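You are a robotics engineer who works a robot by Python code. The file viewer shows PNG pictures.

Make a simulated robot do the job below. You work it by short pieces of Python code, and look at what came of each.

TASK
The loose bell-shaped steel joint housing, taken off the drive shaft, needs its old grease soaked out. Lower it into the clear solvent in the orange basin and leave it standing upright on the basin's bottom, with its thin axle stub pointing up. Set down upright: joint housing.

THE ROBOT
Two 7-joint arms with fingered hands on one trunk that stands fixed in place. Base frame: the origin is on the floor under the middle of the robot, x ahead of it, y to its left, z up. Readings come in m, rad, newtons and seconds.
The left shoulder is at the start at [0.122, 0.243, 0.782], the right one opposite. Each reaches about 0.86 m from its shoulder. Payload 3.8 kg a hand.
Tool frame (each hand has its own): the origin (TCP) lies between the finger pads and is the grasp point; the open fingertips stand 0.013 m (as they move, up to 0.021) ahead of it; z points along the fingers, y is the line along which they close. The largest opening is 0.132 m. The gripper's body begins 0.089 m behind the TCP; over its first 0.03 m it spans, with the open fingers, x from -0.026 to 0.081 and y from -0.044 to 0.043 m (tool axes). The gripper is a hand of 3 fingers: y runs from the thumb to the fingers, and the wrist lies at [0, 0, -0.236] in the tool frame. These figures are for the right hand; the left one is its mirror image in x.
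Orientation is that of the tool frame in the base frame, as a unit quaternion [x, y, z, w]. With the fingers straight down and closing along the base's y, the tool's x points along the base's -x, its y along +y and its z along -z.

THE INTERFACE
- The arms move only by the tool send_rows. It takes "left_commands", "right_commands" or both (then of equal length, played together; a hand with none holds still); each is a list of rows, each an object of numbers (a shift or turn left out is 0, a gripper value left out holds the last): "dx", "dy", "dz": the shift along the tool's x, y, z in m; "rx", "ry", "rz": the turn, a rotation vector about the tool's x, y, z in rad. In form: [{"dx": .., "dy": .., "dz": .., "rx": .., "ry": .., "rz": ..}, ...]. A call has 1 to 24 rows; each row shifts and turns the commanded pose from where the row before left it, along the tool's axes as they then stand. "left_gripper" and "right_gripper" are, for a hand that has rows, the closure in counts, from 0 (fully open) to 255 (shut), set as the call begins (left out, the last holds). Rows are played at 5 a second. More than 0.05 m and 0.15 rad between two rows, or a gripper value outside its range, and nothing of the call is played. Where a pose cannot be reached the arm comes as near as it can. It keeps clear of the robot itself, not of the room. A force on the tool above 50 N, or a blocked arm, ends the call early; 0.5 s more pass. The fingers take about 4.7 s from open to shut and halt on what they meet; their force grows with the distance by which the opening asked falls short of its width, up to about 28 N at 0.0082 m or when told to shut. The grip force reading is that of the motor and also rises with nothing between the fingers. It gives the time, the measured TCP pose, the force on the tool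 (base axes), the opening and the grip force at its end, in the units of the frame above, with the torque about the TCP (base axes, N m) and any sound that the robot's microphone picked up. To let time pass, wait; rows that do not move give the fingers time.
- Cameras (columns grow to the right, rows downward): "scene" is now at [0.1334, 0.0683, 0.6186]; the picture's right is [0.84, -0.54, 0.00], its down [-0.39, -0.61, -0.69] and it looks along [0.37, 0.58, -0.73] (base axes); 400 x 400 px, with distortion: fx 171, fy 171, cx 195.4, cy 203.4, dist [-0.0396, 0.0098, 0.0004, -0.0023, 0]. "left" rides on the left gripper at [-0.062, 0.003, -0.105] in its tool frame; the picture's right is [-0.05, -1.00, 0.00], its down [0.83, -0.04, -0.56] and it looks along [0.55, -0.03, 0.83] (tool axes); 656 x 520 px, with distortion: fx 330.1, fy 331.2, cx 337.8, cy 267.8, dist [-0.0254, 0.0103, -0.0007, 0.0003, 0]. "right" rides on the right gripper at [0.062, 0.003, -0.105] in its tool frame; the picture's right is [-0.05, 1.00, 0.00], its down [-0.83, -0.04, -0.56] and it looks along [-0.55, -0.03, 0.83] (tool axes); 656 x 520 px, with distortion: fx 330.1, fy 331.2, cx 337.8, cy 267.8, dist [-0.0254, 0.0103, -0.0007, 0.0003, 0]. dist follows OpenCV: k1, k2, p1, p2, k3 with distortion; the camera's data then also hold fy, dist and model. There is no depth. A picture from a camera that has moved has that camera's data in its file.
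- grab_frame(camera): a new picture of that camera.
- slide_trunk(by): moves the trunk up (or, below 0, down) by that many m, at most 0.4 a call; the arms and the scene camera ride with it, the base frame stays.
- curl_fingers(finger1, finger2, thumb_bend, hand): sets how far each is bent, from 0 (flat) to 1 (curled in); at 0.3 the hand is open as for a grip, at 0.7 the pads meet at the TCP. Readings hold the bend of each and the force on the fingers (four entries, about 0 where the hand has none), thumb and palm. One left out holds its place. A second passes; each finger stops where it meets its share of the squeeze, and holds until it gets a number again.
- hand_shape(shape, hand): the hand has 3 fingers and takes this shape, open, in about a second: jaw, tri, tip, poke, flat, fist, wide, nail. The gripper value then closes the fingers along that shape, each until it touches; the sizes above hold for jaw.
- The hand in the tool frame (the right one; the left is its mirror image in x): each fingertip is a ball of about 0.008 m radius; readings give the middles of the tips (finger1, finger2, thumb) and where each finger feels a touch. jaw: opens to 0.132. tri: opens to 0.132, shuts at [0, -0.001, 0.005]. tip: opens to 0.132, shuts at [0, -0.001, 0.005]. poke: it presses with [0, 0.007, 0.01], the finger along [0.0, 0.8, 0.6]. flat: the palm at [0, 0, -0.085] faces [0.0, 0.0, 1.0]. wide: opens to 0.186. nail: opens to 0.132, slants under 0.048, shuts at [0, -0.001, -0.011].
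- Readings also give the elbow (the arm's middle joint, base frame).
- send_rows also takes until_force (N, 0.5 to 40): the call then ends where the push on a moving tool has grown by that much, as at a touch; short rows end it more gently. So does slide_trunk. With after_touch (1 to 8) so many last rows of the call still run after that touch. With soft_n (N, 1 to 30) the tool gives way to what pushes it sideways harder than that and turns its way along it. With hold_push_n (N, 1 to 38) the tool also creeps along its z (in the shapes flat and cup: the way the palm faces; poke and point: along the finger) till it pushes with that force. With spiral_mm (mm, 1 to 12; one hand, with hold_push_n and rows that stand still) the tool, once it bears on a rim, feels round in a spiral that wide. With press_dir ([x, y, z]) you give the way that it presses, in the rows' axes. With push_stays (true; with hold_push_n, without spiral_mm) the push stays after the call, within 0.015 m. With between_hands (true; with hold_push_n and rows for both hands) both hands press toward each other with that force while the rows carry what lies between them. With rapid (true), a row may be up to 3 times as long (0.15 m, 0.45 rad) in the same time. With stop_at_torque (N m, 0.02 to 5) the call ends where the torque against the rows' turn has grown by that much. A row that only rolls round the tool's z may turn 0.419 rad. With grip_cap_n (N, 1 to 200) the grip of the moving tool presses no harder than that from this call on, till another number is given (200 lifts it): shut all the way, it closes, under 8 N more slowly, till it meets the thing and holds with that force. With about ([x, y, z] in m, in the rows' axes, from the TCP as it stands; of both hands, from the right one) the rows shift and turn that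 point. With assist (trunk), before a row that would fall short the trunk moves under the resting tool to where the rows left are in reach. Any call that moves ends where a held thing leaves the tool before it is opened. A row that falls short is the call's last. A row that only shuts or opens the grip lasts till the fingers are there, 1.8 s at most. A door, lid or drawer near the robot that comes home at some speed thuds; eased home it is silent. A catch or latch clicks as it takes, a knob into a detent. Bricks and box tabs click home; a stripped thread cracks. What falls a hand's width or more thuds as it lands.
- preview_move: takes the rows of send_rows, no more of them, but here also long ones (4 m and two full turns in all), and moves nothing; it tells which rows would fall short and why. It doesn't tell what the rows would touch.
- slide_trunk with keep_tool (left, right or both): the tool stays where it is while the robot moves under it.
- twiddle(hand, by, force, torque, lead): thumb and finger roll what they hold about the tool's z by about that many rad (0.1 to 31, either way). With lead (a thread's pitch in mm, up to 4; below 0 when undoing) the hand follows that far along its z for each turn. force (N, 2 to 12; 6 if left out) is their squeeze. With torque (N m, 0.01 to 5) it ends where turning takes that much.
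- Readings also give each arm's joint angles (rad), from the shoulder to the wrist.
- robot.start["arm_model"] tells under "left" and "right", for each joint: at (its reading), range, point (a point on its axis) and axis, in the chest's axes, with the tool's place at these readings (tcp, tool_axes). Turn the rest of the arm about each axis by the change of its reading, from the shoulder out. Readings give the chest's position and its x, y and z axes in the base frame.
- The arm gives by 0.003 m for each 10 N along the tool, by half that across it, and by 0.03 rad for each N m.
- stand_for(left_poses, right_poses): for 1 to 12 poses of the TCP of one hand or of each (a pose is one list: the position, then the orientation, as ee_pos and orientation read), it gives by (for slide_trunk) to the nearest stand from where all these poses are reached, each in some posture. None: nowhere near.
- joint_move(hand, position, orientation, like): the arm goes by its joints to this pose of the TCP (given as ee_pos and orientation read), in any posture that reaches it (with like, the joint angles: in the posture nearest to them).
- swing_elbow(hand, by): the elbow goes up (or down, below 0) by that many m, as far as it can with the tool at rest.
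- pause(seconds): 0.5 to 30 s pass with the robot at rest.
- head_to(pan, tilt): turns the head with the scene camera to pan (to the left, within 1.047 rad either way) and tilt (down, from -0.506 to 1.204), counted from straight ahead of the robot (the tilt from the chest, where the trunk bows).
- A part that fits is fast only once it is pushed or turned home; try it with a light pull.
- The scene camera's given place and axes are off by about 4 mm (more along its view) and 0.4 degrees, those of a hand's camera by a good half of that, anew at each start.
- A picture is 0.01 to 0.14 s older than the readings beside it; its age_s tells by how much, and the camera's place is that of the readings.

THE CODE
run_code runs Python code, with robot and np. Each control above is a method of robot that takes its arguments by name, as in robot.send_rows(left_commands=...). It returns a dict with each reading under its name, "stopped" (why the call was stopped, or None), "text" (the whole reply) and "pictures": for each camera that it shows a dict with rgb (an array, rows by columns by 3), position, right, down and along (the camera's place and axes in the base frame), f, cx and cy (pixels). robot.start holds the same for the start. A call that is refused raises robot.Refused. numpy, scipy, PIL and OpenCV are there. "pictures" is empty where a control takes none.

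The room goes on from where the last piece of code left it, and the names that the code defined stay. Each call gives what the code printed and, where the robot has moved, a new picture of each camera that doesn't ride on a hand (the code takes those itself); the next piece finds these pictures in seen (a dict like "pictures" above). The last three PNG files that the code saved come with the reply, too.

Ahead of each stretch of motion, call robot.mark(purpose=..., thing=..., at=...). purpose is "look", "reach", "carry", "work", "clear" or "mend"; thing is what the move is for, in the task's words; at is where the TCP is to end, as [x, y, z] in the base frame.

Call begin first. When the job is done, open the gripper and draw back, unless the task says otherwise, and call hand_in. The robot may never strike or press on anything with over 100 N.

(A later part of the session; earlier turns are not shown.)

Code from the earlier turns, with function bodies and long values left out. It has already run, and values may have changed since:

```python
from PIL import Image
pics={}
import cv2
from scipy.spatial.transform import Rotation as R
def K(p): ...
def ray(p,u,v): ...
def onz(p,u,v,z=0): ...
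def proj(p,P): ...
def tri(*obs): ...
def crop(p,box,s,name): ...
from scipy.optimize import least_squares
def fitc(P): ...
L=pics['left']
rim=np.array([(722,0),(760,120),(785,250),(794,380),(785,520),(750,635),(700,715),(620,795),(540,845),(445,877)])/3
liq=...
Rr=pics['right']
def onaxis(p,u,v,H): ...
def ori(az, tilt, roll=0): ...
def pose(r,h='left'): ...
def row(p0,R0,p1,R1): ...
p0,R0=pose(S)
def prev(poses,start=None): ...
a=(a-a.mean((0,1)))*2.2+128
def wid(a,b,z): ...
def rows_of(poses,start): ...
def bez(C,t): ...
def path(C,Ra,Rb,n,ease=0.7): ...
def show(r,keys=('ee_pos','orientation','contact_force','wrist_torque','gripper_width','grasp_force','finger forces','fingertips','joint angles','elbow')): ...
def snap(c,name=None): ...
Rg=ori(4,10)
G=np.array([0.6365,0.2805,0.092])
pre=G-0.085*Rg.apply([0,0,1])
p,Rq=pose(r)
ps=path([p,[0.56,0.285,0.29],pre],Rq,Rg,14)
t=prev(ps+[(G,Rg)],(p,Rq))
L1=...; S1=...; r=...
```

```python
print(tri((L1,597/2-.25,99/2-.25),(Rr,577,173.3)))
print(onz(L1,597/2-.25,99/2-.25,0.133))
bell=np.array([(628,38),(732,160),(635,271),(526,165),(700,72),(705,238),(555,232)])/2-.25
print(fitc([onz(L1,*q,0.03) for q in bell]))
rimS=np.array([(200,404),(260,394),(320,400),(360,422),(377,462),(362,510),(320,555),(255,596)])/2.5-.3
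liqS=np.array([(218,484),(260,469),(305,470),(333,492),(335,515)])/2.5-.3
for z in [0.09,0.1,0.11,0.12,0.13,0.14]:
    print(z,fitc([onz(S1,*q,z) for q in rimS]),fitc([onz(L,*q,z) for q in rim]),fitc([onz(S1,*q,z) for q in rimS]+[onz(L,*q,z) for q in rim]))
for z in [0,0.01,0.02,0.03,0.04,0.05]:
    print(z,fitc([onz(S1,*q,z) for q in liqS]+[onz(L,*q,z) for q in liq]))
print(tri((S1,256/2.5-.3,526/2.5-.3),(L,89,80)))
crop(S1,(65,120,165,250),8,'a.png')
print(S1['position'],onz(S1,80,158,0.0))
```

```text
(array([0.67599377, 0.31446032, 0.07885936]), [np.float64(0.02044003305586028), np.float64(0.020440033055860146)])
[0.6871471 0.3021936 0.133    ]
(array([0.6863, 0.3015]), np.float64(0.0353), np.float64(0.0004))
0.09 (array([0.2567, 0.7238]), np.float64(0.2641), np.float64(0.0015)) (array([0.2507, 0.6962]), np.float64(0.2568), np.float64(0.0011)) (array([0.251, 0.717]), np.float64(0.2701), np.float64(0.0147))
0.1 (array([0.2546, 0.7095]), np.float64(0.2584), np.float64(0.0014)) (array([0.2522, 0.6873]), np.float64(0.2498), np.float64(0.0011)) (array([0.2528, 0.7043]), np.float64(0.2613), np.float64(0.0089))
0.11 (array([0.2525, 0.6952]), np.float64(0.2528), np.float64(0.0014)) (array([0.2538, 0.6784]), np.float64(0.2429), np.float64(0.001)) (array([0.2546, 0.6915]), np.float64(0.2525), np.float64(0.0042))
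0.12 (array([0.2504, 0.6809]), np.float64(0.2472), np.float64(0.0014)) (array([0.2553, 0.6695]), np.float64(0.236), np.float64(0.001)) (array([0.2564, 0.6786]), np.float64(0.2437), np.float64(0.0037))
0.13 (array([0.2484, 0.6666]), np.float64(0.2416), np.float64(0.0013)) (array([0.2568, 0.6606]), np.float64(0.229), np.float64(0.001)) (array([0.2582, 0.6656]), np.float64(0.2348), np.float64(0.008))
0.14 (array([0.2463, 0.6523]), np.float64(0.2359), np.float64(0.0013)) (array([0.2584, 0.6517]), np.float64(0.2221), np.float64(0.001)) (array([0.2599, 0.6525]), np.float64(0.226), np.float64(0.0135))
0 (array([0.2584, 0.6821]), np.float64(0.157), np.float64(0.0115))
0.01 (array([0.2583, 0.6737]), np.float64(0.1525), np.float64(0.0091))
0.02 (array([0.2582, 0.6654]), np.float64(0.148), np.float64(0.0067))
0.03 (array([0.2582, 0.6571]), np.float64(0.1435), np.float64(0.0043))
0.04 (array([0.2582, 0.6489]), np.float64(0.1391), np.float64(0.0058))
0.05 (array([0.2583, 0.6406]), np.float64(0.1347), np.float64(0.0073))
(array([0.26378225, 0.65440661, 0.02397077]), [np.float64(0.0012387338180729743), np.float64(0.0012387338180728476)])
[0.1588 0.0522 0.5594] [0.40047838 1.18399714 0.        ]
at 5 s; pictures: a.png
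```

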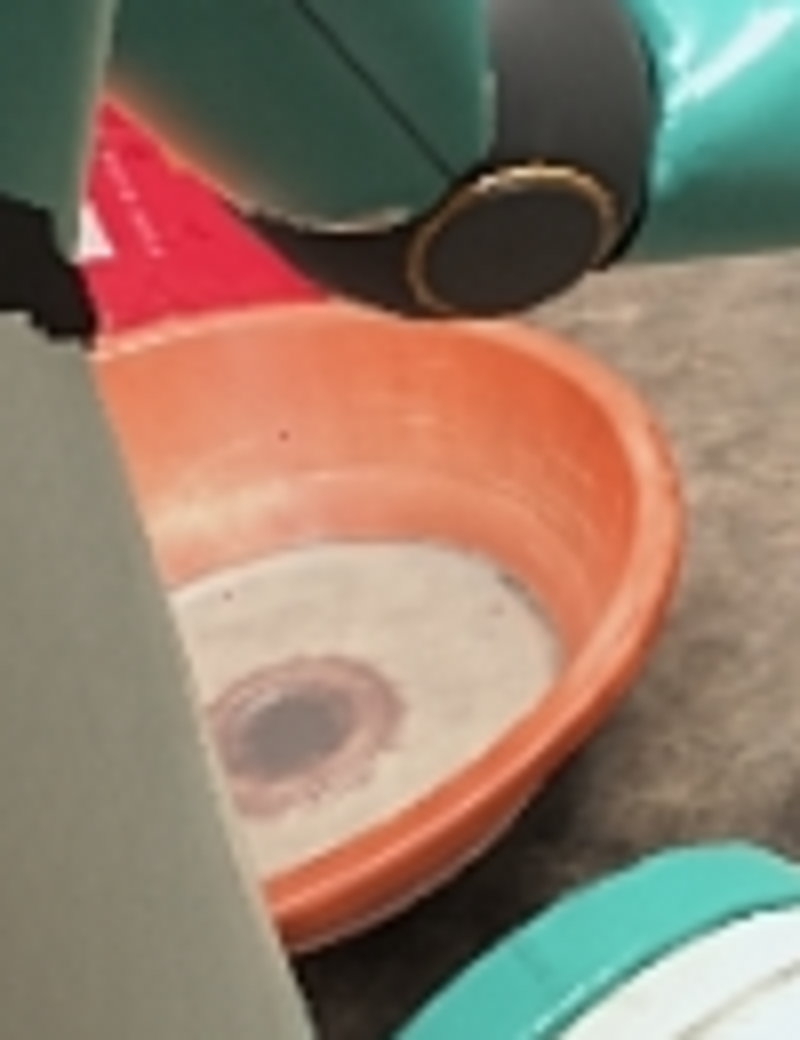

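```python
print(r['text'])
R1=snap('right');L1b=robot.grab_frame(camera='left')['pictures']['left']
print(np.abs(L1b['rgb'].astype(float)-L1['rgb']).mean())
for P in ([0.6365,0.2805,0.133],[0.687,0.302,0.133]):
    print(P,'scene',proj(S1,P),'right',proj(R1,P)*2,'left',proj(L1,P)*2,'old right',proj(Rr,P),'old scene',proj(pics['scene'],P))
crop(S1,(205,160,255,210),16,'a.png')
print({k:v for k,v in L1.items() if k!='rgb'})
```

```text
time: 5.1
left_ee_pos: [0.6214, 0.2792, 0.1728]
left_orientation: [-0.033, 0.996, 0.002, 0.085]
left_contact_force: [-0.1, -0.5, -0.6]
left_wrist_torque: [0.01, -0.02, 0.0]
left_gripper_width: 0.0721
left_grasp_force: 0.0
left_shape: jaw
left_bend: [0.48, 0.48, 0.48]
left_finger forces: [0.0, 0.0, 0.1, 0.1, 0.1, 0.0]
left_fingertips: [[-0.0116, 0.044, 0.0056], [0.0122, 0.0439, 0.0055], [0.0, -0.0447, 0.0033]]
left_joint angles: [1.098, 0.51, -0.077, 1.33, 0.37, -1.401, 1.888]
left_elbow: [0.2905, 0.3398, 0.4384]
right_ee_pos: [0.5602, 0.0023, 0.3521]
right_orientation: [0.001, 1.0, -0.001, -0.002]
right_contact_force: [0.6, -0.2, -0.3]
right_wrist_torque: [-0.01, 0.0, -0.01]
right_gripper_width: 0.1316
right_grasp_force: 0.0
right_shape: jaw
right_bend: [0.3, 0.3, 0.3]
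right_finger forces: [0.0, 0.0, 0.0, 0.1, 0.1, 0.0]
right_fingertips: [[0.0118, 0.074, 0.005], [-0.0123, 0.0742, 0.0044], [-0.0004, -0.0752, 0.0041]]
right_joint angles: [1.719, 0.534, -0.901, 1.581, 0.958, -1.777, -0.349]
right_elbow: [0.4362, -0.2662, 0.5438]
left joints allow a turn about the tool's z of: [5.585, -2.269]
trunk travel left (down, up): [-0.038, 0.443]
chest position: [0.1256, -0.0, 0.7364]
chest axes: [[0.6774, 0.0, -0.7356], [0.0, 1.0, 0.0], [0.7356, 0.0, 0.6774]]
head pan, tilt: [0.702, 0.812]
1.2655155565978737
[0.6365, 0.2805, 0.133] scene [[229.87208622 183.1818544 ]] right [[1222.54504775  385.74182655]] left [[674.23470533 367.12903667]] old right [[577.31302556 173.21055407]] old scene [[274.93207996 205.52225531]]
[0.687, 0.302, 0.133] scene [[232.00049074 174.9542245 ]] right [[1224.90256332  470.81508007]] left [[597.4034214   99.48601436]] old right [[580.58410374 211.92116578]] old scene [[278.86906807 197.41181622]]
{'position': array([0.6628, 0.2845, 0.2881]), 'right': array([ 0.1189, -0.9929,  0.0075]), 'down': array([-0.9073, -0.1056,  0.4069]), 'along': array([-0.4032, -0.0552, -0.9134]), 'f': 330.1, 'cx': 337.8, 'cy': 267.8, 'fy': 331.2, 'dist': array([-0.0254,  0.0103, -0.0007,  0.0003,  0.    ]), 'model': 'radial', 'age_s': 0.039}
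at 5 s; pictures: right.png, a.png
```

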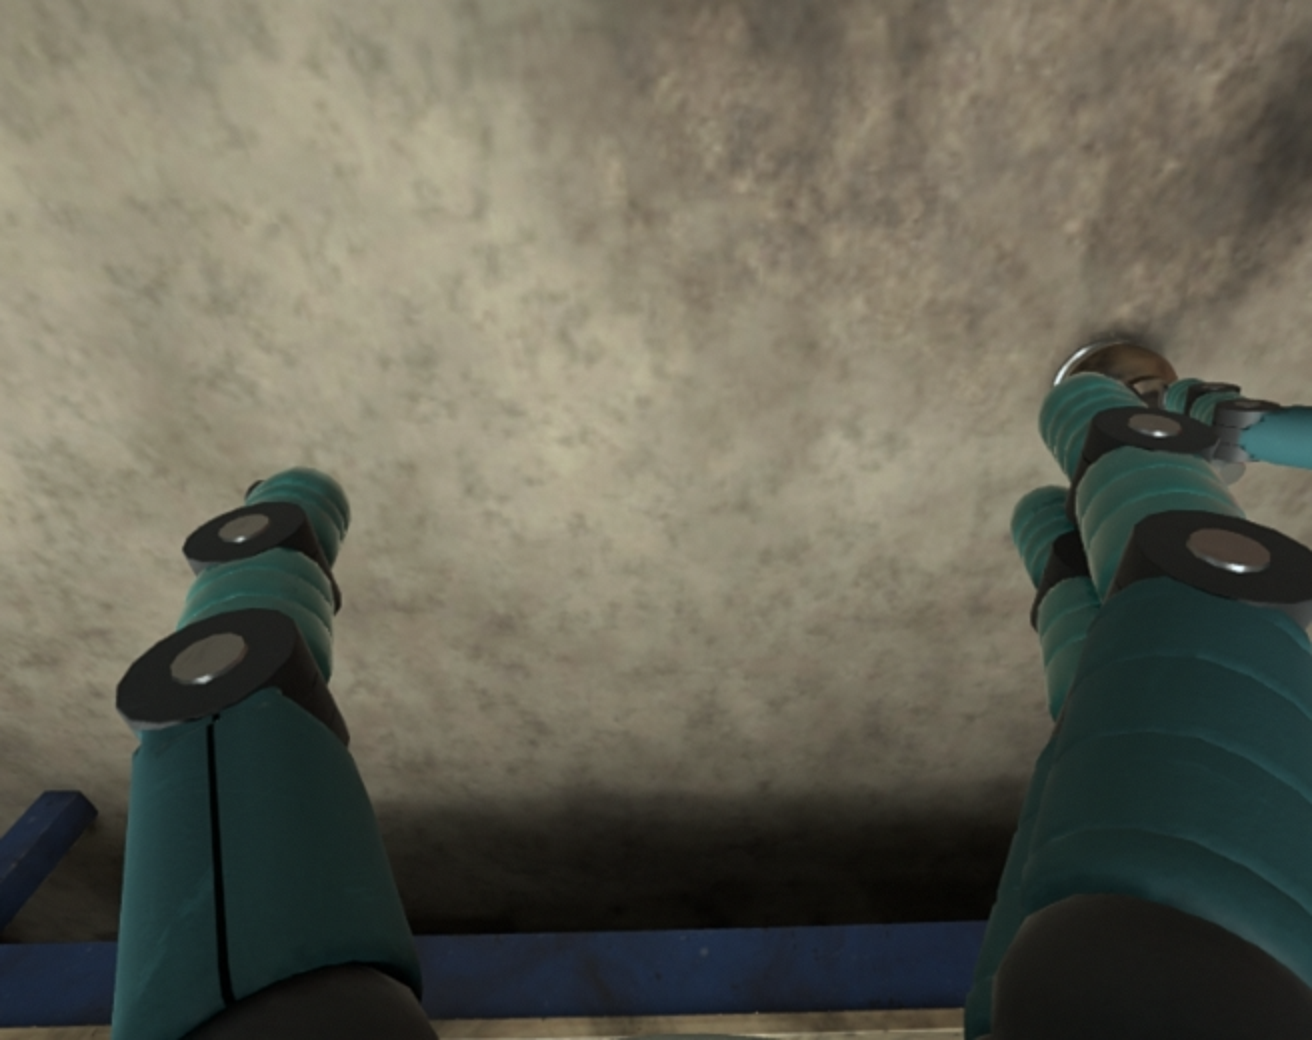

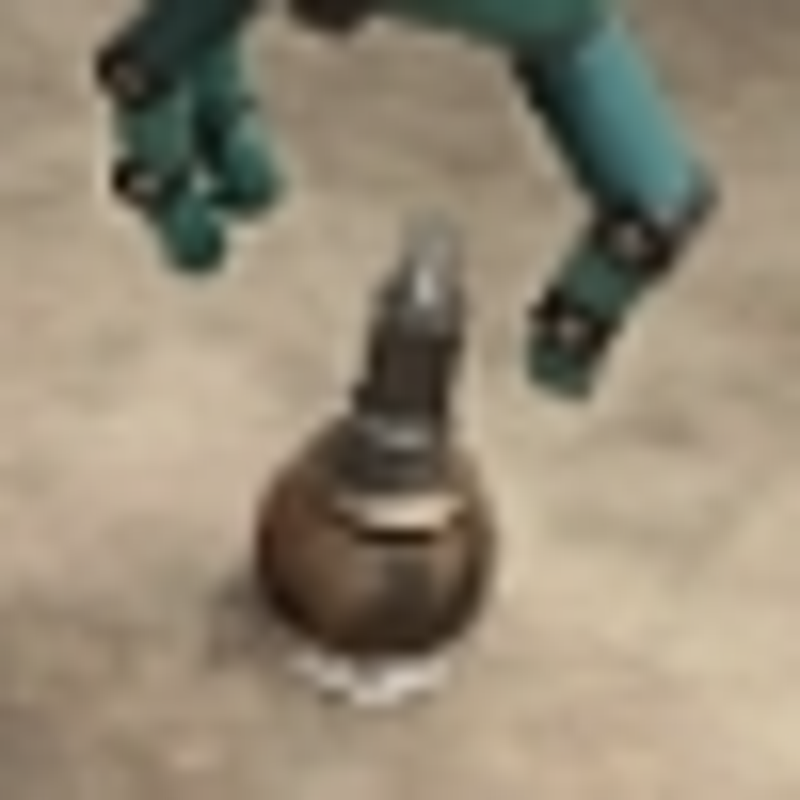

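```python
p,Rq=pose(r)
Rg=ori(6,23);zt=Rg.apply([0,0,1])
G=np.array([0.6868,0.302,0.090])-0.005*zt
ps=path([p,G-0.06*zt,G],Rq,Rg,8)
t=prev(ps,(p,Rq));print(t,G)
if t.startswith('every'):
    robot.mark(purpose='reach',thing='joint housing',at=G.tolist())
    r=robot.send_rows(left_commands=rows_of(ps,(p,Rq)),left_gripper=135);show(r)
    L2=snap('left')
    print(proj(L2,[[0.6868,0.302,0.133],[0.6868,0.302,0.108],[0.6868,0.302,0.03]])*2)
```

```text
every row is in reach [0.68485705 0.30179579 0.09460252]
stopped None t 7.2
  ee_pos [0.6845, 0.3019, 0.0955]
  orientation [-0.051, 0.979, 0.012, 0.198]
  contact_force [0.2, -0.5, 0.0]
  wrist_torque [-0.01, -0.01, 0.0]
  gripper_width 0.0623
  grasp_force 0.0
  finger forces [0.1, 0.0, 0.0, 0.0, 0.0, 0.0]
  fingertips [[-0.0115, 0.0392, 0.0051], [0.0118, 0.0387, 0.005], [0.0, -0.0399, 0.0035]]
  joint angles [1.223, 0.445, -0.066, 0.819, 0.281, -0.82, 1.822]
  elbow [0.3213, 0.3083, 0.4402]
  chest [0.1256, -0.0, 0.7364] [-0.038, 0.443] right [0.5602, 0.0023, 0.3521]
[[692.16651435 512.43324414]
 [685.54651281 488.99242539]
 [676.17727837 455.82092263]]
at 7 s; pictures: scene, left.png
```

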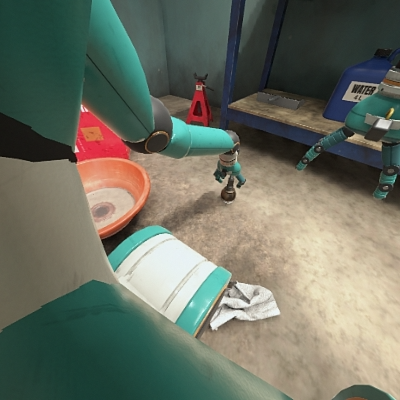

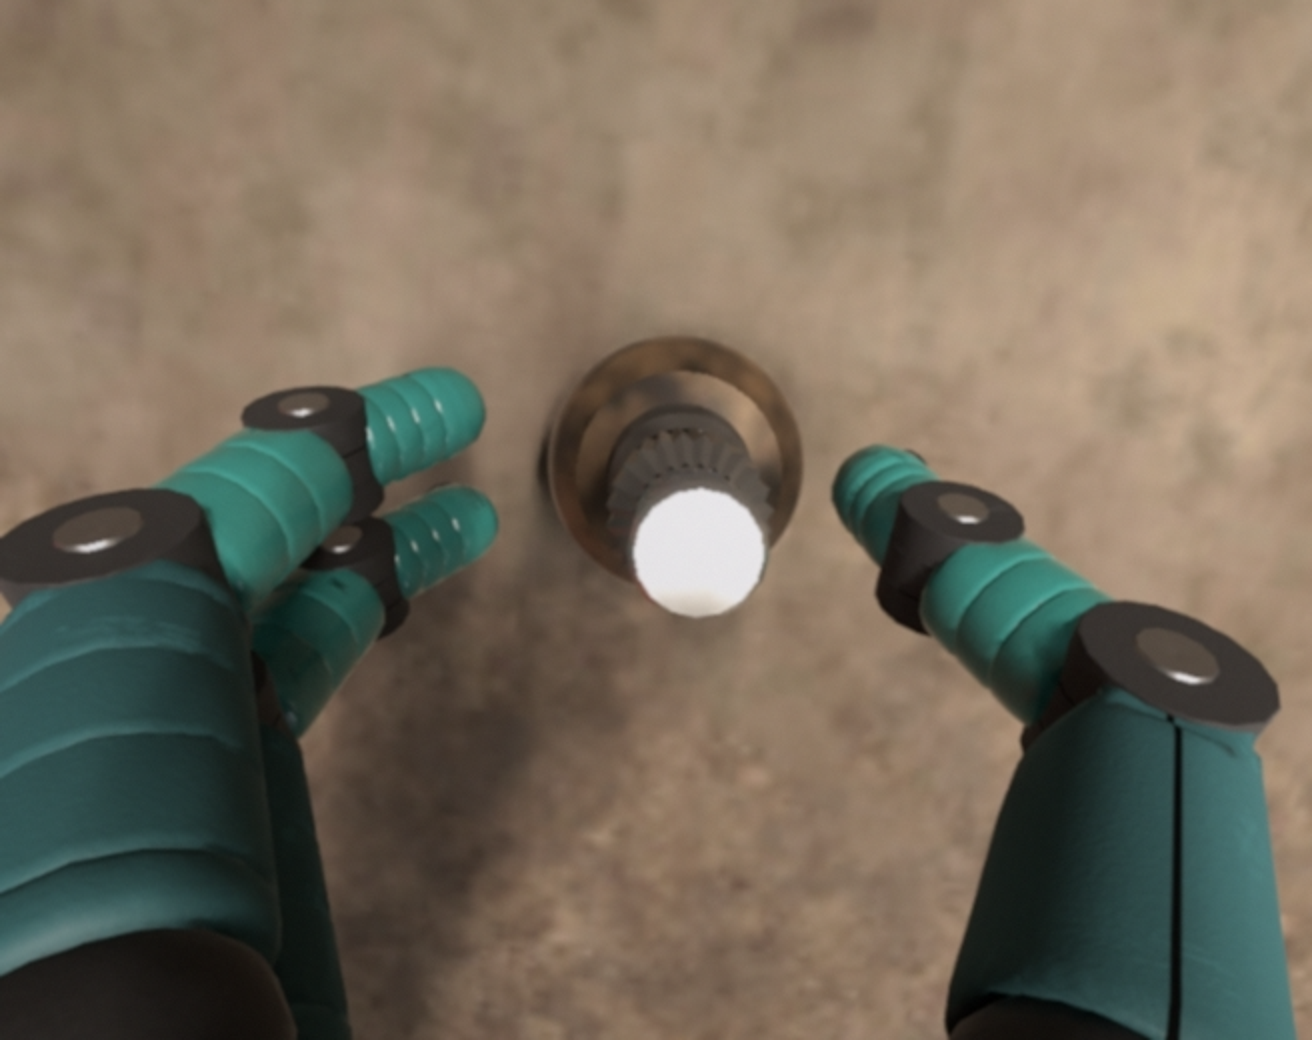

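```python
print(tri((L1,597/2-.25,99/2-.25),(L2,699/2-.25,552/2-.25)))
bell2=np.array([(675,336),(803,462),(549,462),(590,368),(765,372),(580,545),(780,535)])/2-.25
for z in [0.02,0.03,0.04,0.05]: print(z,fitc([onz(L1,*q,z) for q in bell]),fitc([onz(L2,*q,z) for q in bell2]))
def topc(p):
    m=(p['rgb'].min(2)>205).astype('uint8');cs,_=cv2.findContours(m,cv2.RETR_EXTERNAL,cv2.CHAIN_APPROX_NONE);return max(cs,key=cv2.contourArea)[:,0]
for z in [0.125,0.13,0.135,0.14,0.145]: print(z,fitc([onz(L1,*q,z) for q in topc(L1)]),fitc([onz(L2,*q,z) for q in topc(L2)]))
p,Rq=pose(r);T=p+Rq.apply(r['left_fingertips']);print(T,proj(L2,T)*2)
print(L2['position'],L2['age_s'])
```

```text
(array([0.68485212, 0.30111678, 0.14614517]), [np.float64(0.0004818498186015419), np.float64(0.00048184981860134157)])
0.02 (array([0.6872, 0.3021]), np.float64(0.0366), np.float64(0.0004)) (array([0.683 , 0.3013]), np.float64(0.0376), np.float64(0.0002))
0.03 (array([0.6863, 0.3015]), np.float64(0.0353), np.float64(0.0004)) (array([0.6838, 0.3016]), np.float64(0.0356), np.float64(0.0002))
0.04 (array([0.6854, 0.3008]), np.float64(0.0339), np.float64(0.0004)) (array([0.6847, 0.3019]), np.float64(0.0337), np.float64(0.0002))
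0.05 (array([0.6845, 0.3002]), np.float64(0.0325), np.float64(0.0004)) (array([0.6855, 0.3023]), np.float64(0.0318), np.float64(0.0002))
0.125 (array([0.6882, 0.3031]), np.float64(0.008), np.float64(0.0002)) (array([0.6806, 0.2998]), np.float64(0.0085), np.float64(0.0019))
0.13 (array([0.6874, 0.3026]), np.float64(0.0078), np.float64(0.0002)) (array([0.6816, 0.3002]), np.float64(0.008), np.float64(0.0018))
0.135 (array([0.6867, 0.302 ]), np.float64(0.0075), np.float64(0.0002)) (array([0.6826, 0.3006]), np.float64(0.0075), np.float64(0.0017))
0.14 (array([0.6859, 0.3014]), np.float64(0.0073), np.float64(0.0002)) (array([0.6837, 0.301 ]), np.float64(0.0071), np.float64(0.0016))
0.145 (array([0.6851, 0.3008]), np.float64(0.007), np.float64(0.0002)) (array([0.6847, 0.3015]), np.float64(0.0066), np.float64(0.0015))
[[0.69290992 0.34220091 0.0954012 ]
 [0.67157093 0.33948418 0.08643366]
 [0.69002439 0.26237183 0.09214371]] [[466.91840408 413.40966178]
 [483.53794551 523.55877952]
 [890.87534448 493.57723801]]
[0.699  0.3076 0.216 ] 0.047
at 7 s; pictures: none, as the robot has not moved
```

```python
r=robot.send_rows(left_commands=[{'dx':0}],left_gripper=255);show(r);print(r['text'])
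L3=snap('left')
```

```text
stopped None t 10.3
  ee_pos [0.6855, 0.3023, 0.0982]
  orientation [-0.051, 0.979, 0.013, 0.199]
  contact_force [1.2, 1.3, 3.2]
  wrist_torque [-0.01, 0.05, 0.02]
  gripper_width 0.0106
  grasp_force 27.9
  finger forces [0.0, 0.0, 0.0, 0.1, 1.3, 0.1]
  fingertips [[-0.0114, -0.0052, -0.0024], [0.0114, -0.0028, -0.0021], [-0.0002, -0.0076, -0.0009]]
  joint angles [1.225, 0.447, -0.066, 0.822, 0.278, -0.826, 1.826]
  elbow [0.3248, 0.3051, 0.4458]
  chest [0.1255, -0.0, 0.7364] [-0.038, 0.443] right [0.5602, 0.0023, 0.3521]
time: 10.3
left_ee_pos: [0.6855, 0.3023, 0.0982]
left_orientation: [-0.051, 0.979, 0.013, 0.199]
left_contact_force: [1.2, 1.3, 3.2]
left_mean force: [0.43, -0.31, 0.54]
left_wrist_torque: [-0.01, 0.05, 0.02]
left_gripper_width: 0.0106
left_grasp_force: 27.9
left_shape: jaw
left_bend: [0.77, 0.76, 0.66]
left_finger forces: [0.0, 0.0, 0.0, 0.1, 1.3, 0.1]
left_fingertips: [[-0.0114, -0.0052, -0.0024], [0.0114, -0.0028, -0.0021], [-0.0002, -0.0076, -0.0009]]
left_touch: [-, -, [0.0092, -0.0187, -0.0199]]
left_joint angles: [1.225, 0.447, -0.066, 0.822, 0.278, -0.826, 1.826]
left_elbow: [0.3248, 0.3051, 0.4458]
right_ee_pos: [0.5602, 0.0023, 0.3521]
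right_orientation: [0.001, 1.0, -0.001, -0.002]
right_contact_force: [-1.0, 0.6, -0.2]
right_mean force: [-0.1, 0.03, -0.04]
right_wrist_torque: [-0.02, -0.04, -0.04]
right_gripper_width: 0.1316
right_grasp_force: 0.0
right_shape: jaw
right_bend: [0.3, 0.3, 0.3]
right_finger forces: [0.0, 0.1, 0.0, 0.0, 0.0, 0.1]
right_fingertips: [[0.0118, 0.074, 0.005], [-0.0123, 0.0742, 0.0044], [-0.0004, -0.0752, 0.0041]]
right_joint angles: [1.719, 0.534, -0.901, 1.581, 0.958, -1.777, -0.349]
right_elbow: [0.4358, -0.2676, 0.5445]
left joints allow a turn about the tool's z of: [6.283, -2.618]
trunk travel left (down, up): [-0.038, 0.443]
chest position: [0.1255, -0.0, 0.7364]
chest axes: [[0.6775, 0.0, -0.7355], [0.0, 1.0, 0.0], [0.7355, 0.0, 0.6775]]
head pan, tilt: [0.702, 0.812]
at 10 s; pictures: scene, left.png
```

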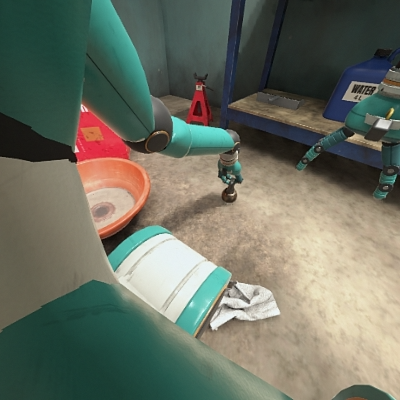

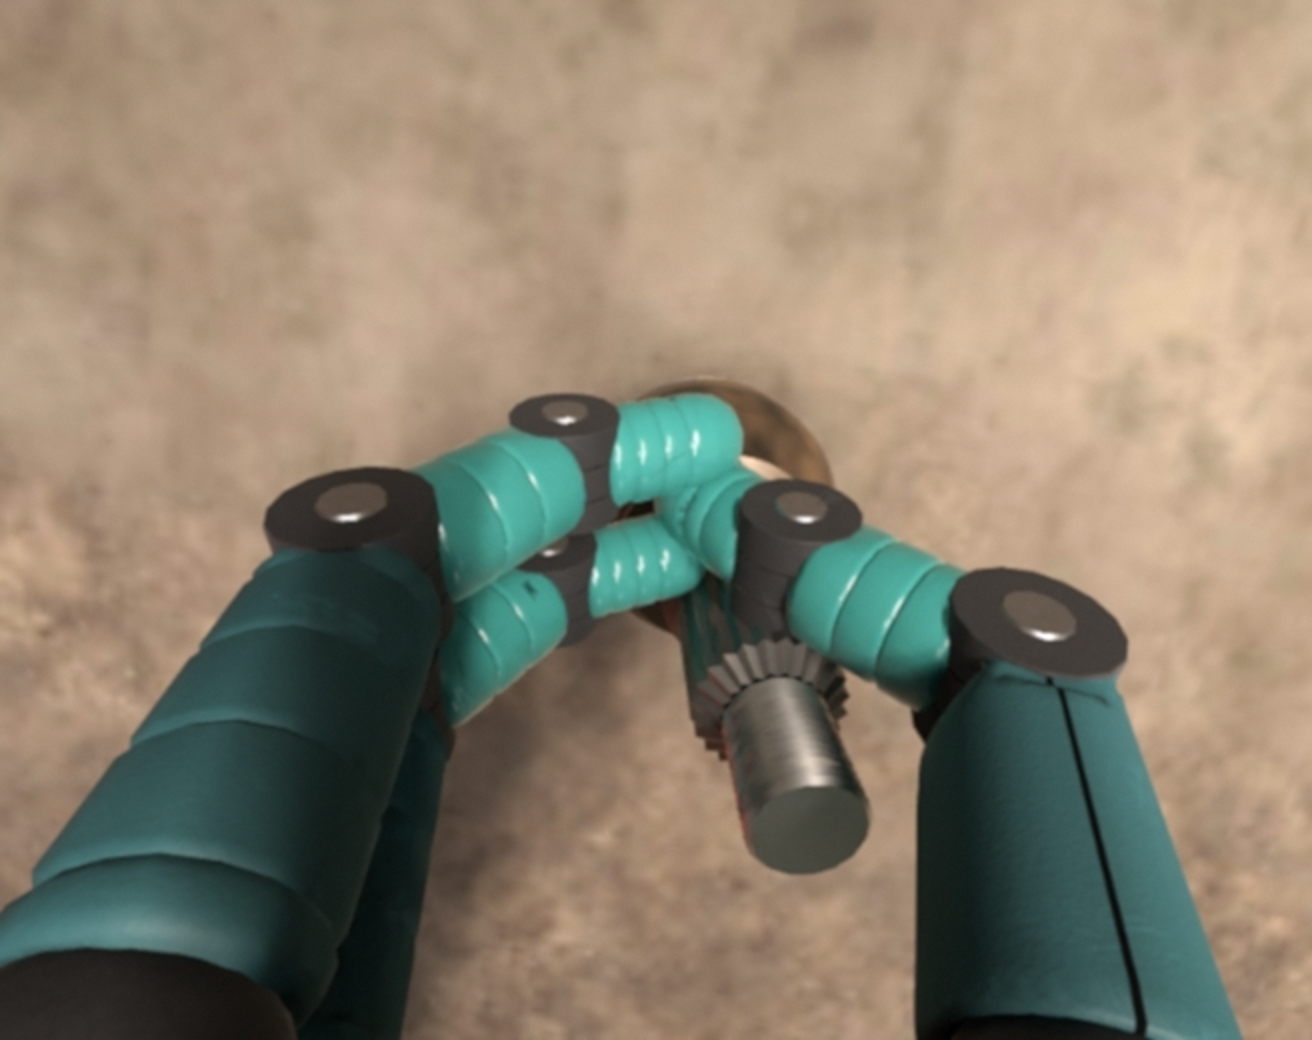

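```python
robot.mark(purpose='mend',thing='joint housing',at=G.tolist())
r=robot.send_rows(left_commands=[{'dx':0}]*10,left_gripper=150);show(r);print([l for l in r['text'].split('\n') if 'sound' in l or 'touch' in l])
L4=snap('left');S4=robot.grab_frame(camera='scene')['pictures']['scene'];crop(S4,(205,160,255,210),16,'a.png')
```

```text
stopped None t 13.1
  ee_pos [0.6846, 0.3035, 0.0965]
  orientation [-0.051, 0.979, 0.011, 0.198]
  contact_force [0.2, -0.5, -0.2]
  wrist_torque [0.0, -0.02, 0.0]
  gripper_width 0.0546
  grasp_force 0.1
  finger forces [0.1, 0.1, 0.0, 0.0, 0.0, 0.0]
  fingertips [[-0.0116, 0.0349, 0.0051], [0.012, 0.0355, 0.0057], [0.0002, -0.0372, 0.0036]]
  joint angles [1.222, 0.445, -0.066, 0.82, 0.281, -0.822, 1.824]
  elbow [0.3256, 0.3062, 0.4463]
  chest [0.1256, -0.0, 0.7364] [-0.038, 0.443] right [0.5602, 0.0023, 0.3521]
[]
at 13 s; pictures: scene, left.png, a.png
```

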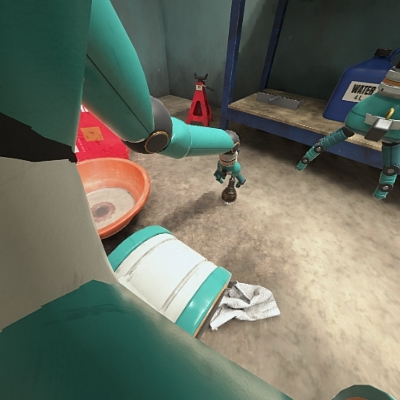

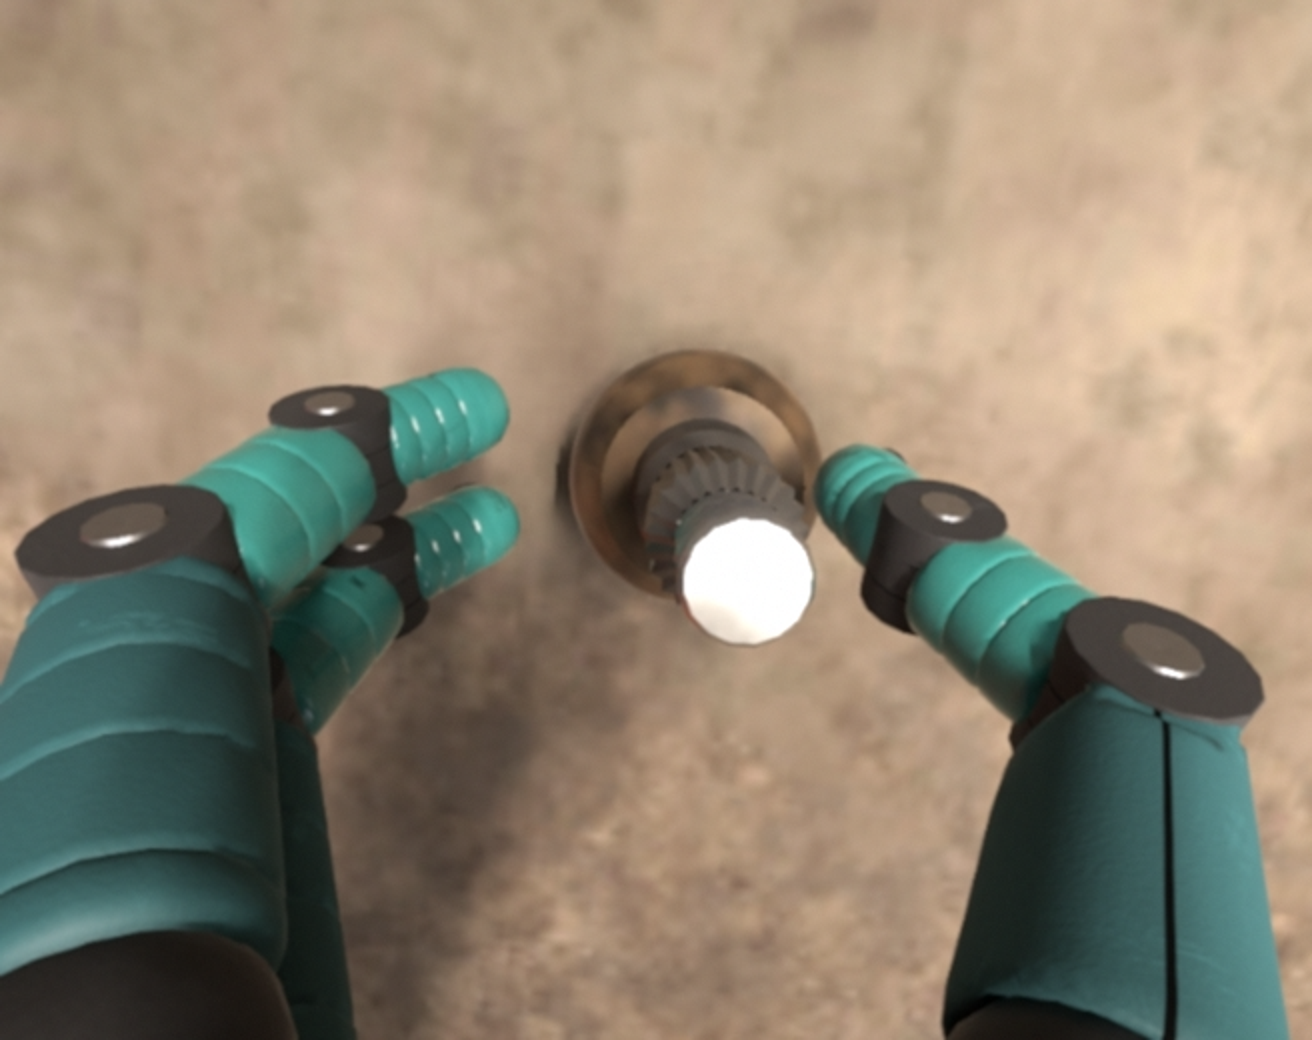

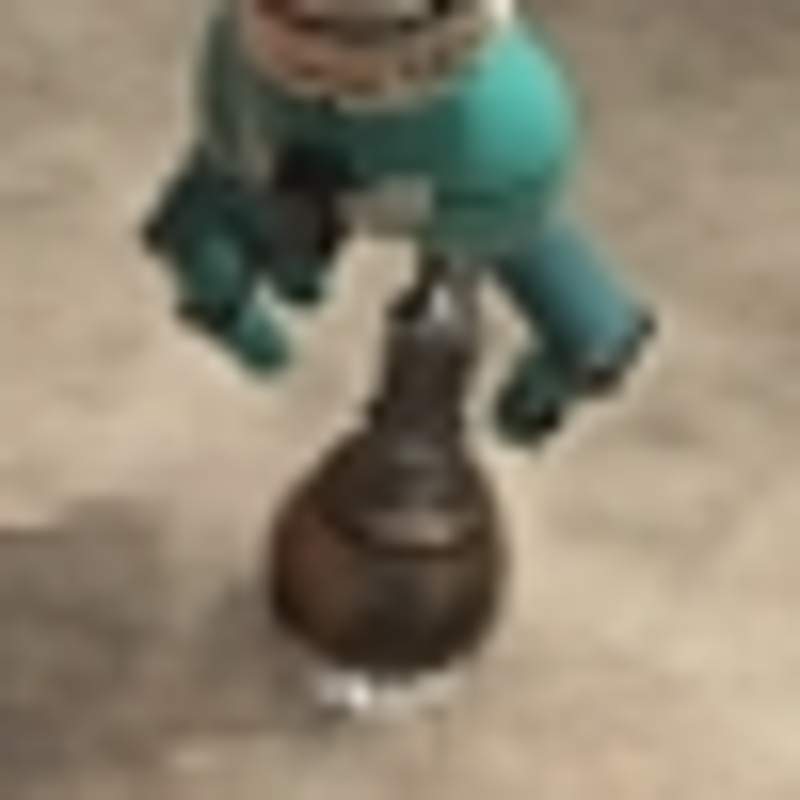

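```python
p,Rq=pose(r);tips=np.array([[-0.0117,0.0352,0.0054],[0.0117,0.0352,0.0054],[0,-0.0368,0.0035]]);T=p+Rq.apply(tips)
obs=np.array([(466,412),(480,527),(858,488)])/2-.25
print((proj(L4,T)-obs)*2)
def corr(pic,d):
    q=dict(pic);q['position']=pic['position']+d[0]*pic['right']+d[1]*pic['down']+d[2]*pic['along'];return q
sol=least_squares(lambda d:np.r_[(proj(corr(L4,d),T)-obs).ravel(),d[2]*300],np.zeros(3));dcam=sol.x;print(dcam,sol.fun.round(2))
C4=corr(L4,dcam)
bell4=np.array([(695,349),(570,478),(606,387),(783,386),(819,455),(606,565),(645,592)])/2-.25
print(onz(C4,748/2-.25,581/2-.25,0.143),fitc([onz(C4,*q,0.036) for q in bell4]))
im=Image.fromarray(L4['rgb']).resize((656*4,520*4),Image.BICUBIC)
from PIL import ImageDraw
d=ImageDraw.Draw(im)
for t_,uv in zip(T,proj(C4,T)):
    rr=0.008/np.dot(t_-C4['position'],C4['along'])*330*4;u,v=(uv+.5)*4;d.ellipse([u-rr,v-rr,u+rr,v+rr],outline='red')
Hc=onz(C4,748/2-.25,581/2-.25,0.143)[:2]
a_=np.linspace(0,2*np.pi,60)
for z,rad in [(0.143,0.0075),(0.115,0.0125),(0.075,0.0155),(0.036,0.0345)]:
    d.line([tuple(x) for x in (proj(C4,np.c_[Hc[0]+rad*np.cos(a_),Hc[1]+rad*np.sin(a_),a_*0+z])+.5)*4],fill='yellow')
im.crop((700,600,2000,1400)).save('a.png')
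print('stub in tool',Rq.inv().apply(np.r_[Hc,T[:,2].mean()]-p),T)
```

```text
[[12.62259778  2.60737909]
 [11.87695998 -2.21329876]
 [ 7.73724161  6.9743101 ]]
[0.0018716  0.00033859 0.00142178] [-0.15 -0.38  0.19 -2.03 -0.02  2.34  0.43]
[0.68198804 0.29302347 0.143     ] (array([0.682 , 0.2939]), np.float64(0.0342), np.float64(0.0002))
stub in tool [ 0.00509495 -0.01015328  0.00258639] [[0.6937418  0.33985069 0.09611914]
 [0.67229756 0.33761676 0.08702441]
 [0.68978614 0.26704628 0.09322581]]
at 13 s; pictures: a.png
```

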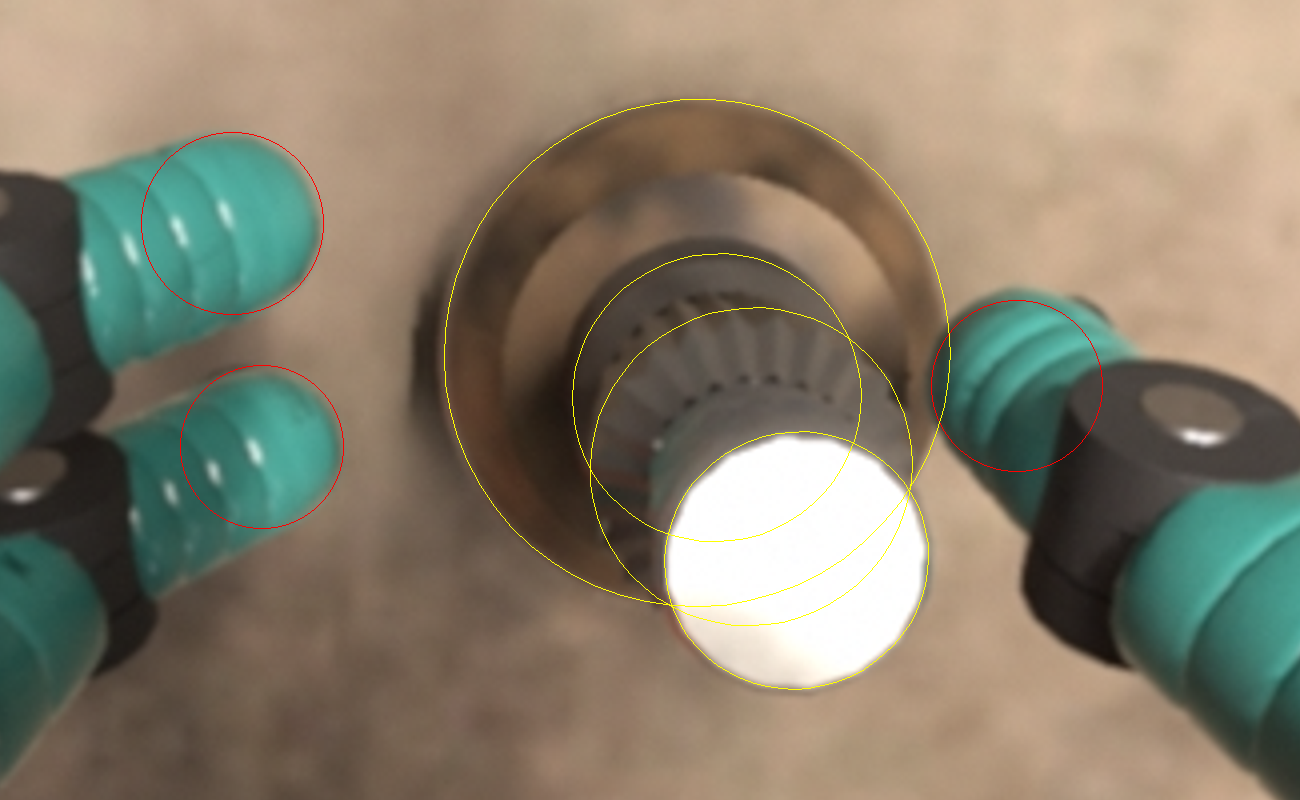

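```python
Hc=np.array([0.682,0.2934])
tgt=np.r_[Hc,0.093]-Rq.apply([0,0.0005,0.0045])
print(tgt-p)
robot.mark(purpose='mend',thing='joint housing',at=tgt.tolist())
r=robot.send_rows(left_commands=rows_of([(p+0.6*(tgt-p),Rq),(tgt,Rq),(tgt,Rq)],(p,Rq)),left_gripper=190);show(r)
L5=snap('left')
```

```text
[-0.0042868  -0.01078501  0.00064553]
stopped None t 14.2
  ee_pos [0.6797, 0.2911, 0.0971]
  orientation [-0.051, 0.979, 0.011, 0.198]
  contact_force [0.0, -0.1, -0.3]
  wrist_torque [0.02, 0.02, -0.03]
  gripper_width 0.0317
  grasp_force 0.1
  finger forces [0.1, 0.0, 0.0, 0.1, 0.0, 0.0]
  fingertips [[-0.0117, 0.025, 0.0048], [0.0114, 0.0231, 0.0046], [0.0, -0.0223, 0.0044]]
  joint angles [1.206, 0.429, -0.07, 0.859, 0.253, -0.841, 1.852]
  elbow [0.3191, 0.3021, 0.4418]
  chest [0.1256, -0.0, 0.7364] [-0.038, 0.443] right [0.5602, 0.0023, 0.3521]
at 14 s; pictures: scene, left.png
```

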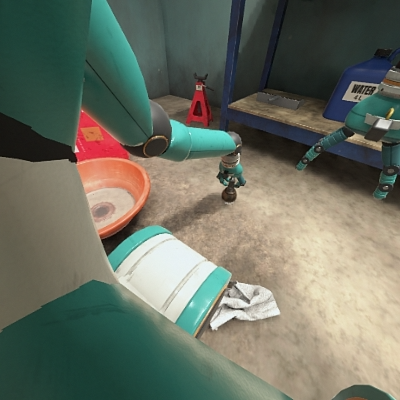

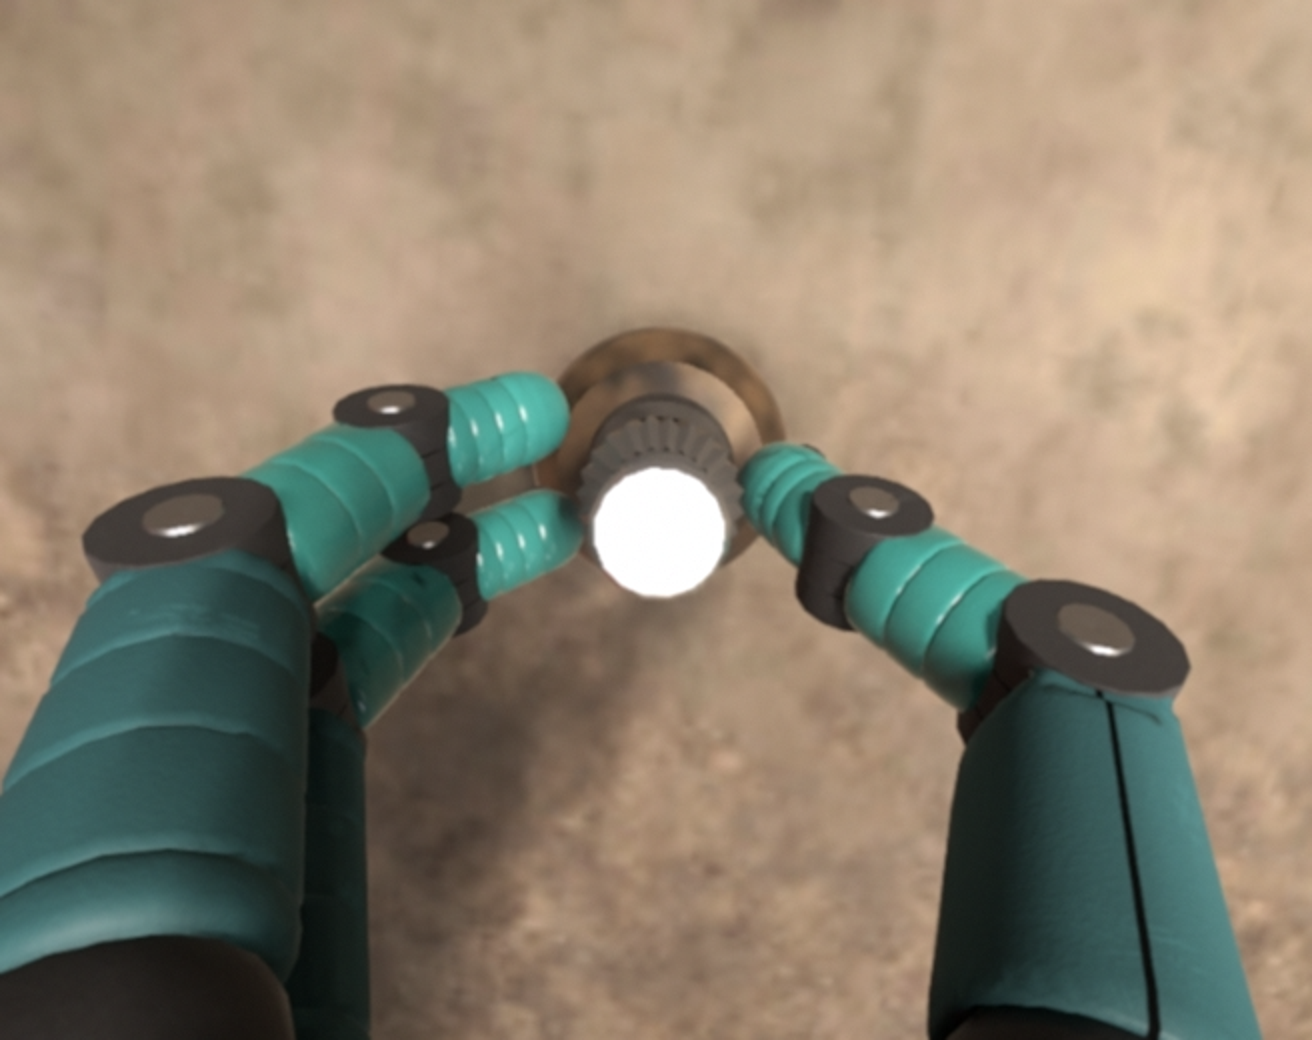

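```python
p,Rq=pose(r);C5=corr(L5,dcam)
Hc=onz(C5,659/2-.25,531/2-.25,0.143)[:2];T=p+Rq.apply(r['left_fingertips'])
e=Rq.inv().apply(np.r_[Hc,T[:,2].mean()]-p);print(Hc,e,np.linalg.norm(T[:,:2]-Hc,axis=1))
if abs(e[0])<0.0008:
    r=robot.send_rows(left_commands=[{'dx':0}]*3,left_gripper=226);show(r);print(r.get('left_touch'),r['left_bend'],r.get('left_mean force'))
    L6=snap('left')
```

```text
[0.68227539 0.29239731] [-0.0008563   0.00101634  0.00490799] [0.02596004 0.02486354 0.02333736]
at 14 s; pictures: none, as the robot has not moved
```

```python
r=robot.send_rows(left_commands=[{'dx':0}]*3,left_gripper=226);show(r);print(r.get('left_touch'),r['left_bend'],r.get('left_mean force'))
L6=snap('left')
```

```text
stopped None t 15.9
  ee_pos [0.6797, 0.2911, 0.0974]
  orientation [-0.052, 0.979, 0.013, 0.196]
  contact_force [0.0, -1.4, -0.6]
  wrist_torque [0.12, 0.12, 0.04]
  gripper_width 0.0203
  grasp_force 18.7
  finger forces [7.3, 11.9, 0.0, 0.1, 17.0, 0.0]
  fingertips [[-0.0119, 0.0143, 0.0036], [0.0111, 0.0174, 0.0036], [0.0006, -0.0172, 0.0025]]
  joint angles [1.208, 0.429, -0.072, 0.857, 0.248, -0.846, 1.857]
  elbow [0.3214, 0.3034, 0.4379]
  chest [0.1256, -0.0, 0.7364] [-0.038, 0.443] right [0.5601, 0.0023, 0.3521]
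[[-0.0073, 0.0111, 0.0021], [0.0069, 0.015, 0.0122], [0.001, -0.0106, 0.003]] [0.67, 0.65, 0.64] [0.12, -1.04, 0.46]
at 16 s; pictures: scene, left.png
```

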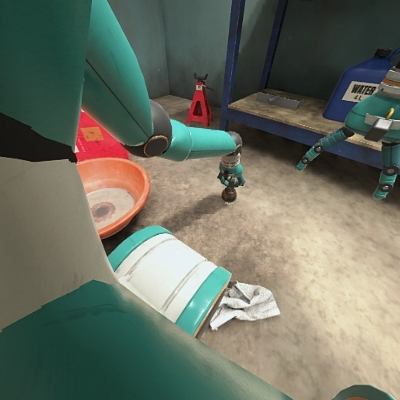

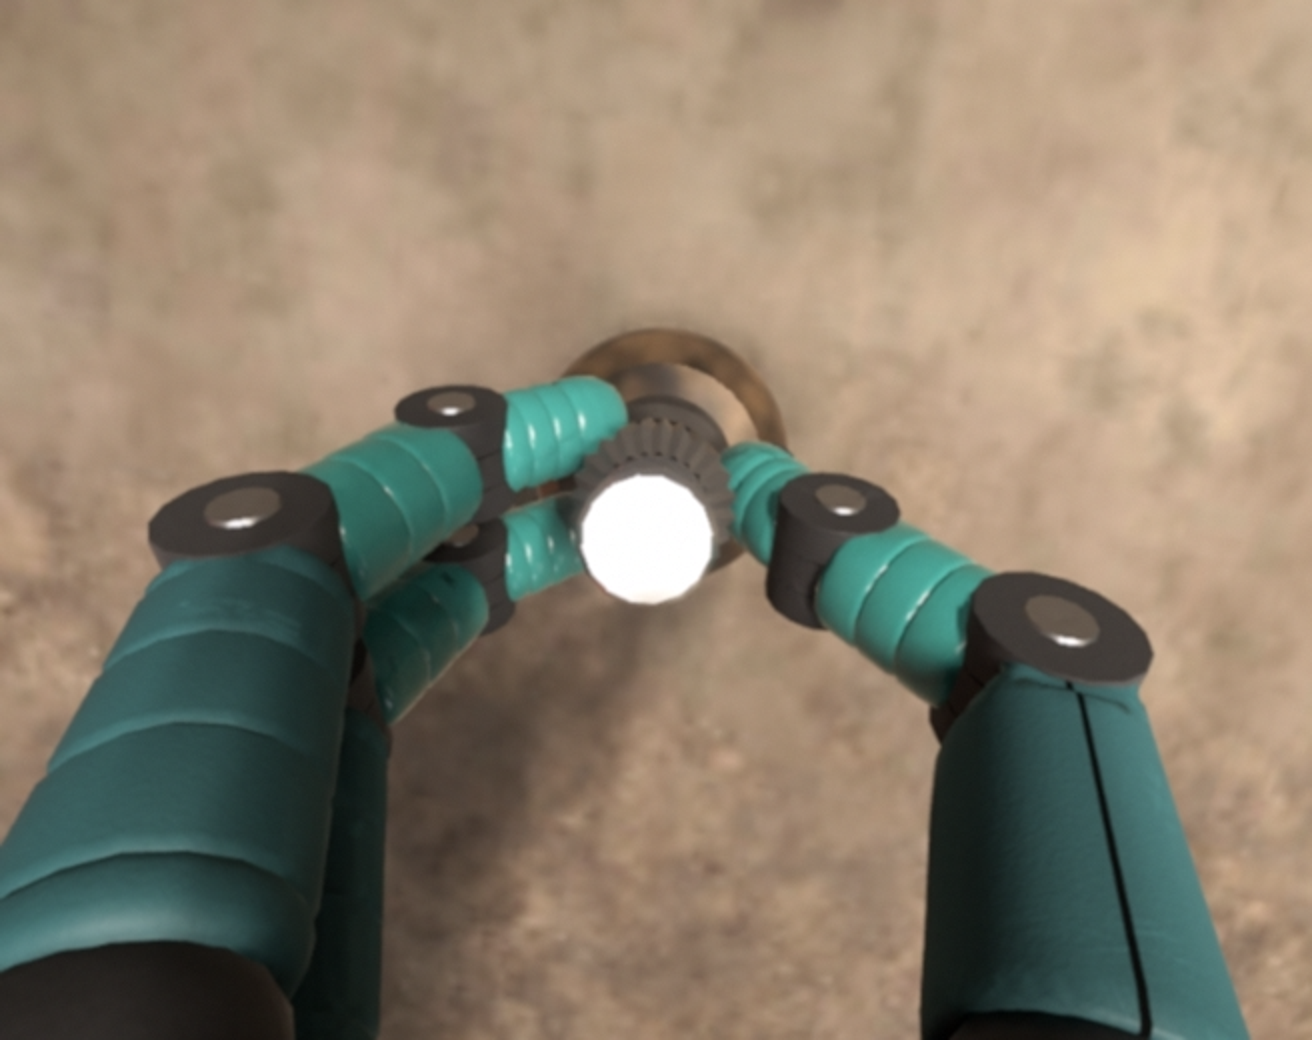

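```python
p,Rq=pose(r);pg=p.copy()
robot.mark(purpose='carry',thing='joint housing',at=[0.33,0.60,0.105])
r=robot.send_rows(left_commands=rows_of([(p+[0,0,z],Rq) for z in (0.004,0.011,0.02,0.028)],(p,Rq)));show(r);print(r.get('left_touch'))
L7=snap('left');S7=robot.grab_frame(camera='scene')['pictures']['scene'];crop(S7,(205,155,255,205),16,'a.png')
```

```text
stopped None t 17.2
  ee_pos [0.6789, 0.2912, 0.1269]
  orientation [-0.052, 0.978, 0.012, 0.202]
  contact_force [-1.9, -1.8, 1.9]
  wrist_torque [0.01, 0.01, 0.02]
  gripper_width 0.0168
  grasp_force 9.3
  finger forces [1.0, 5.6, 0.1, 0.0, 8.7, 0.1]
  fingertips [[-0.0118, 0.0109, 0.0037], [0.0122, 0.0151, 0.0037], [-0.0002, -0.0127, 0.0024]]
  joint angles [1.159, 0.464, -0.089, 1.033, 0.262, -0.955, 1.901]
  elbow [0.3048, 0.3175, 0.4397]
  chest [0.1246, -0.0001, 0.7374] [-0.038, 0.443] right [0.5602, 0.0023, 0.3521]
[[-0.0084, 0.0066, 0.0013], [0.0094, 0.0113, 0.006], [0.0017, -0.008, 0.0035]]
at 17 s; pictures: scene, left.png, a.png
```

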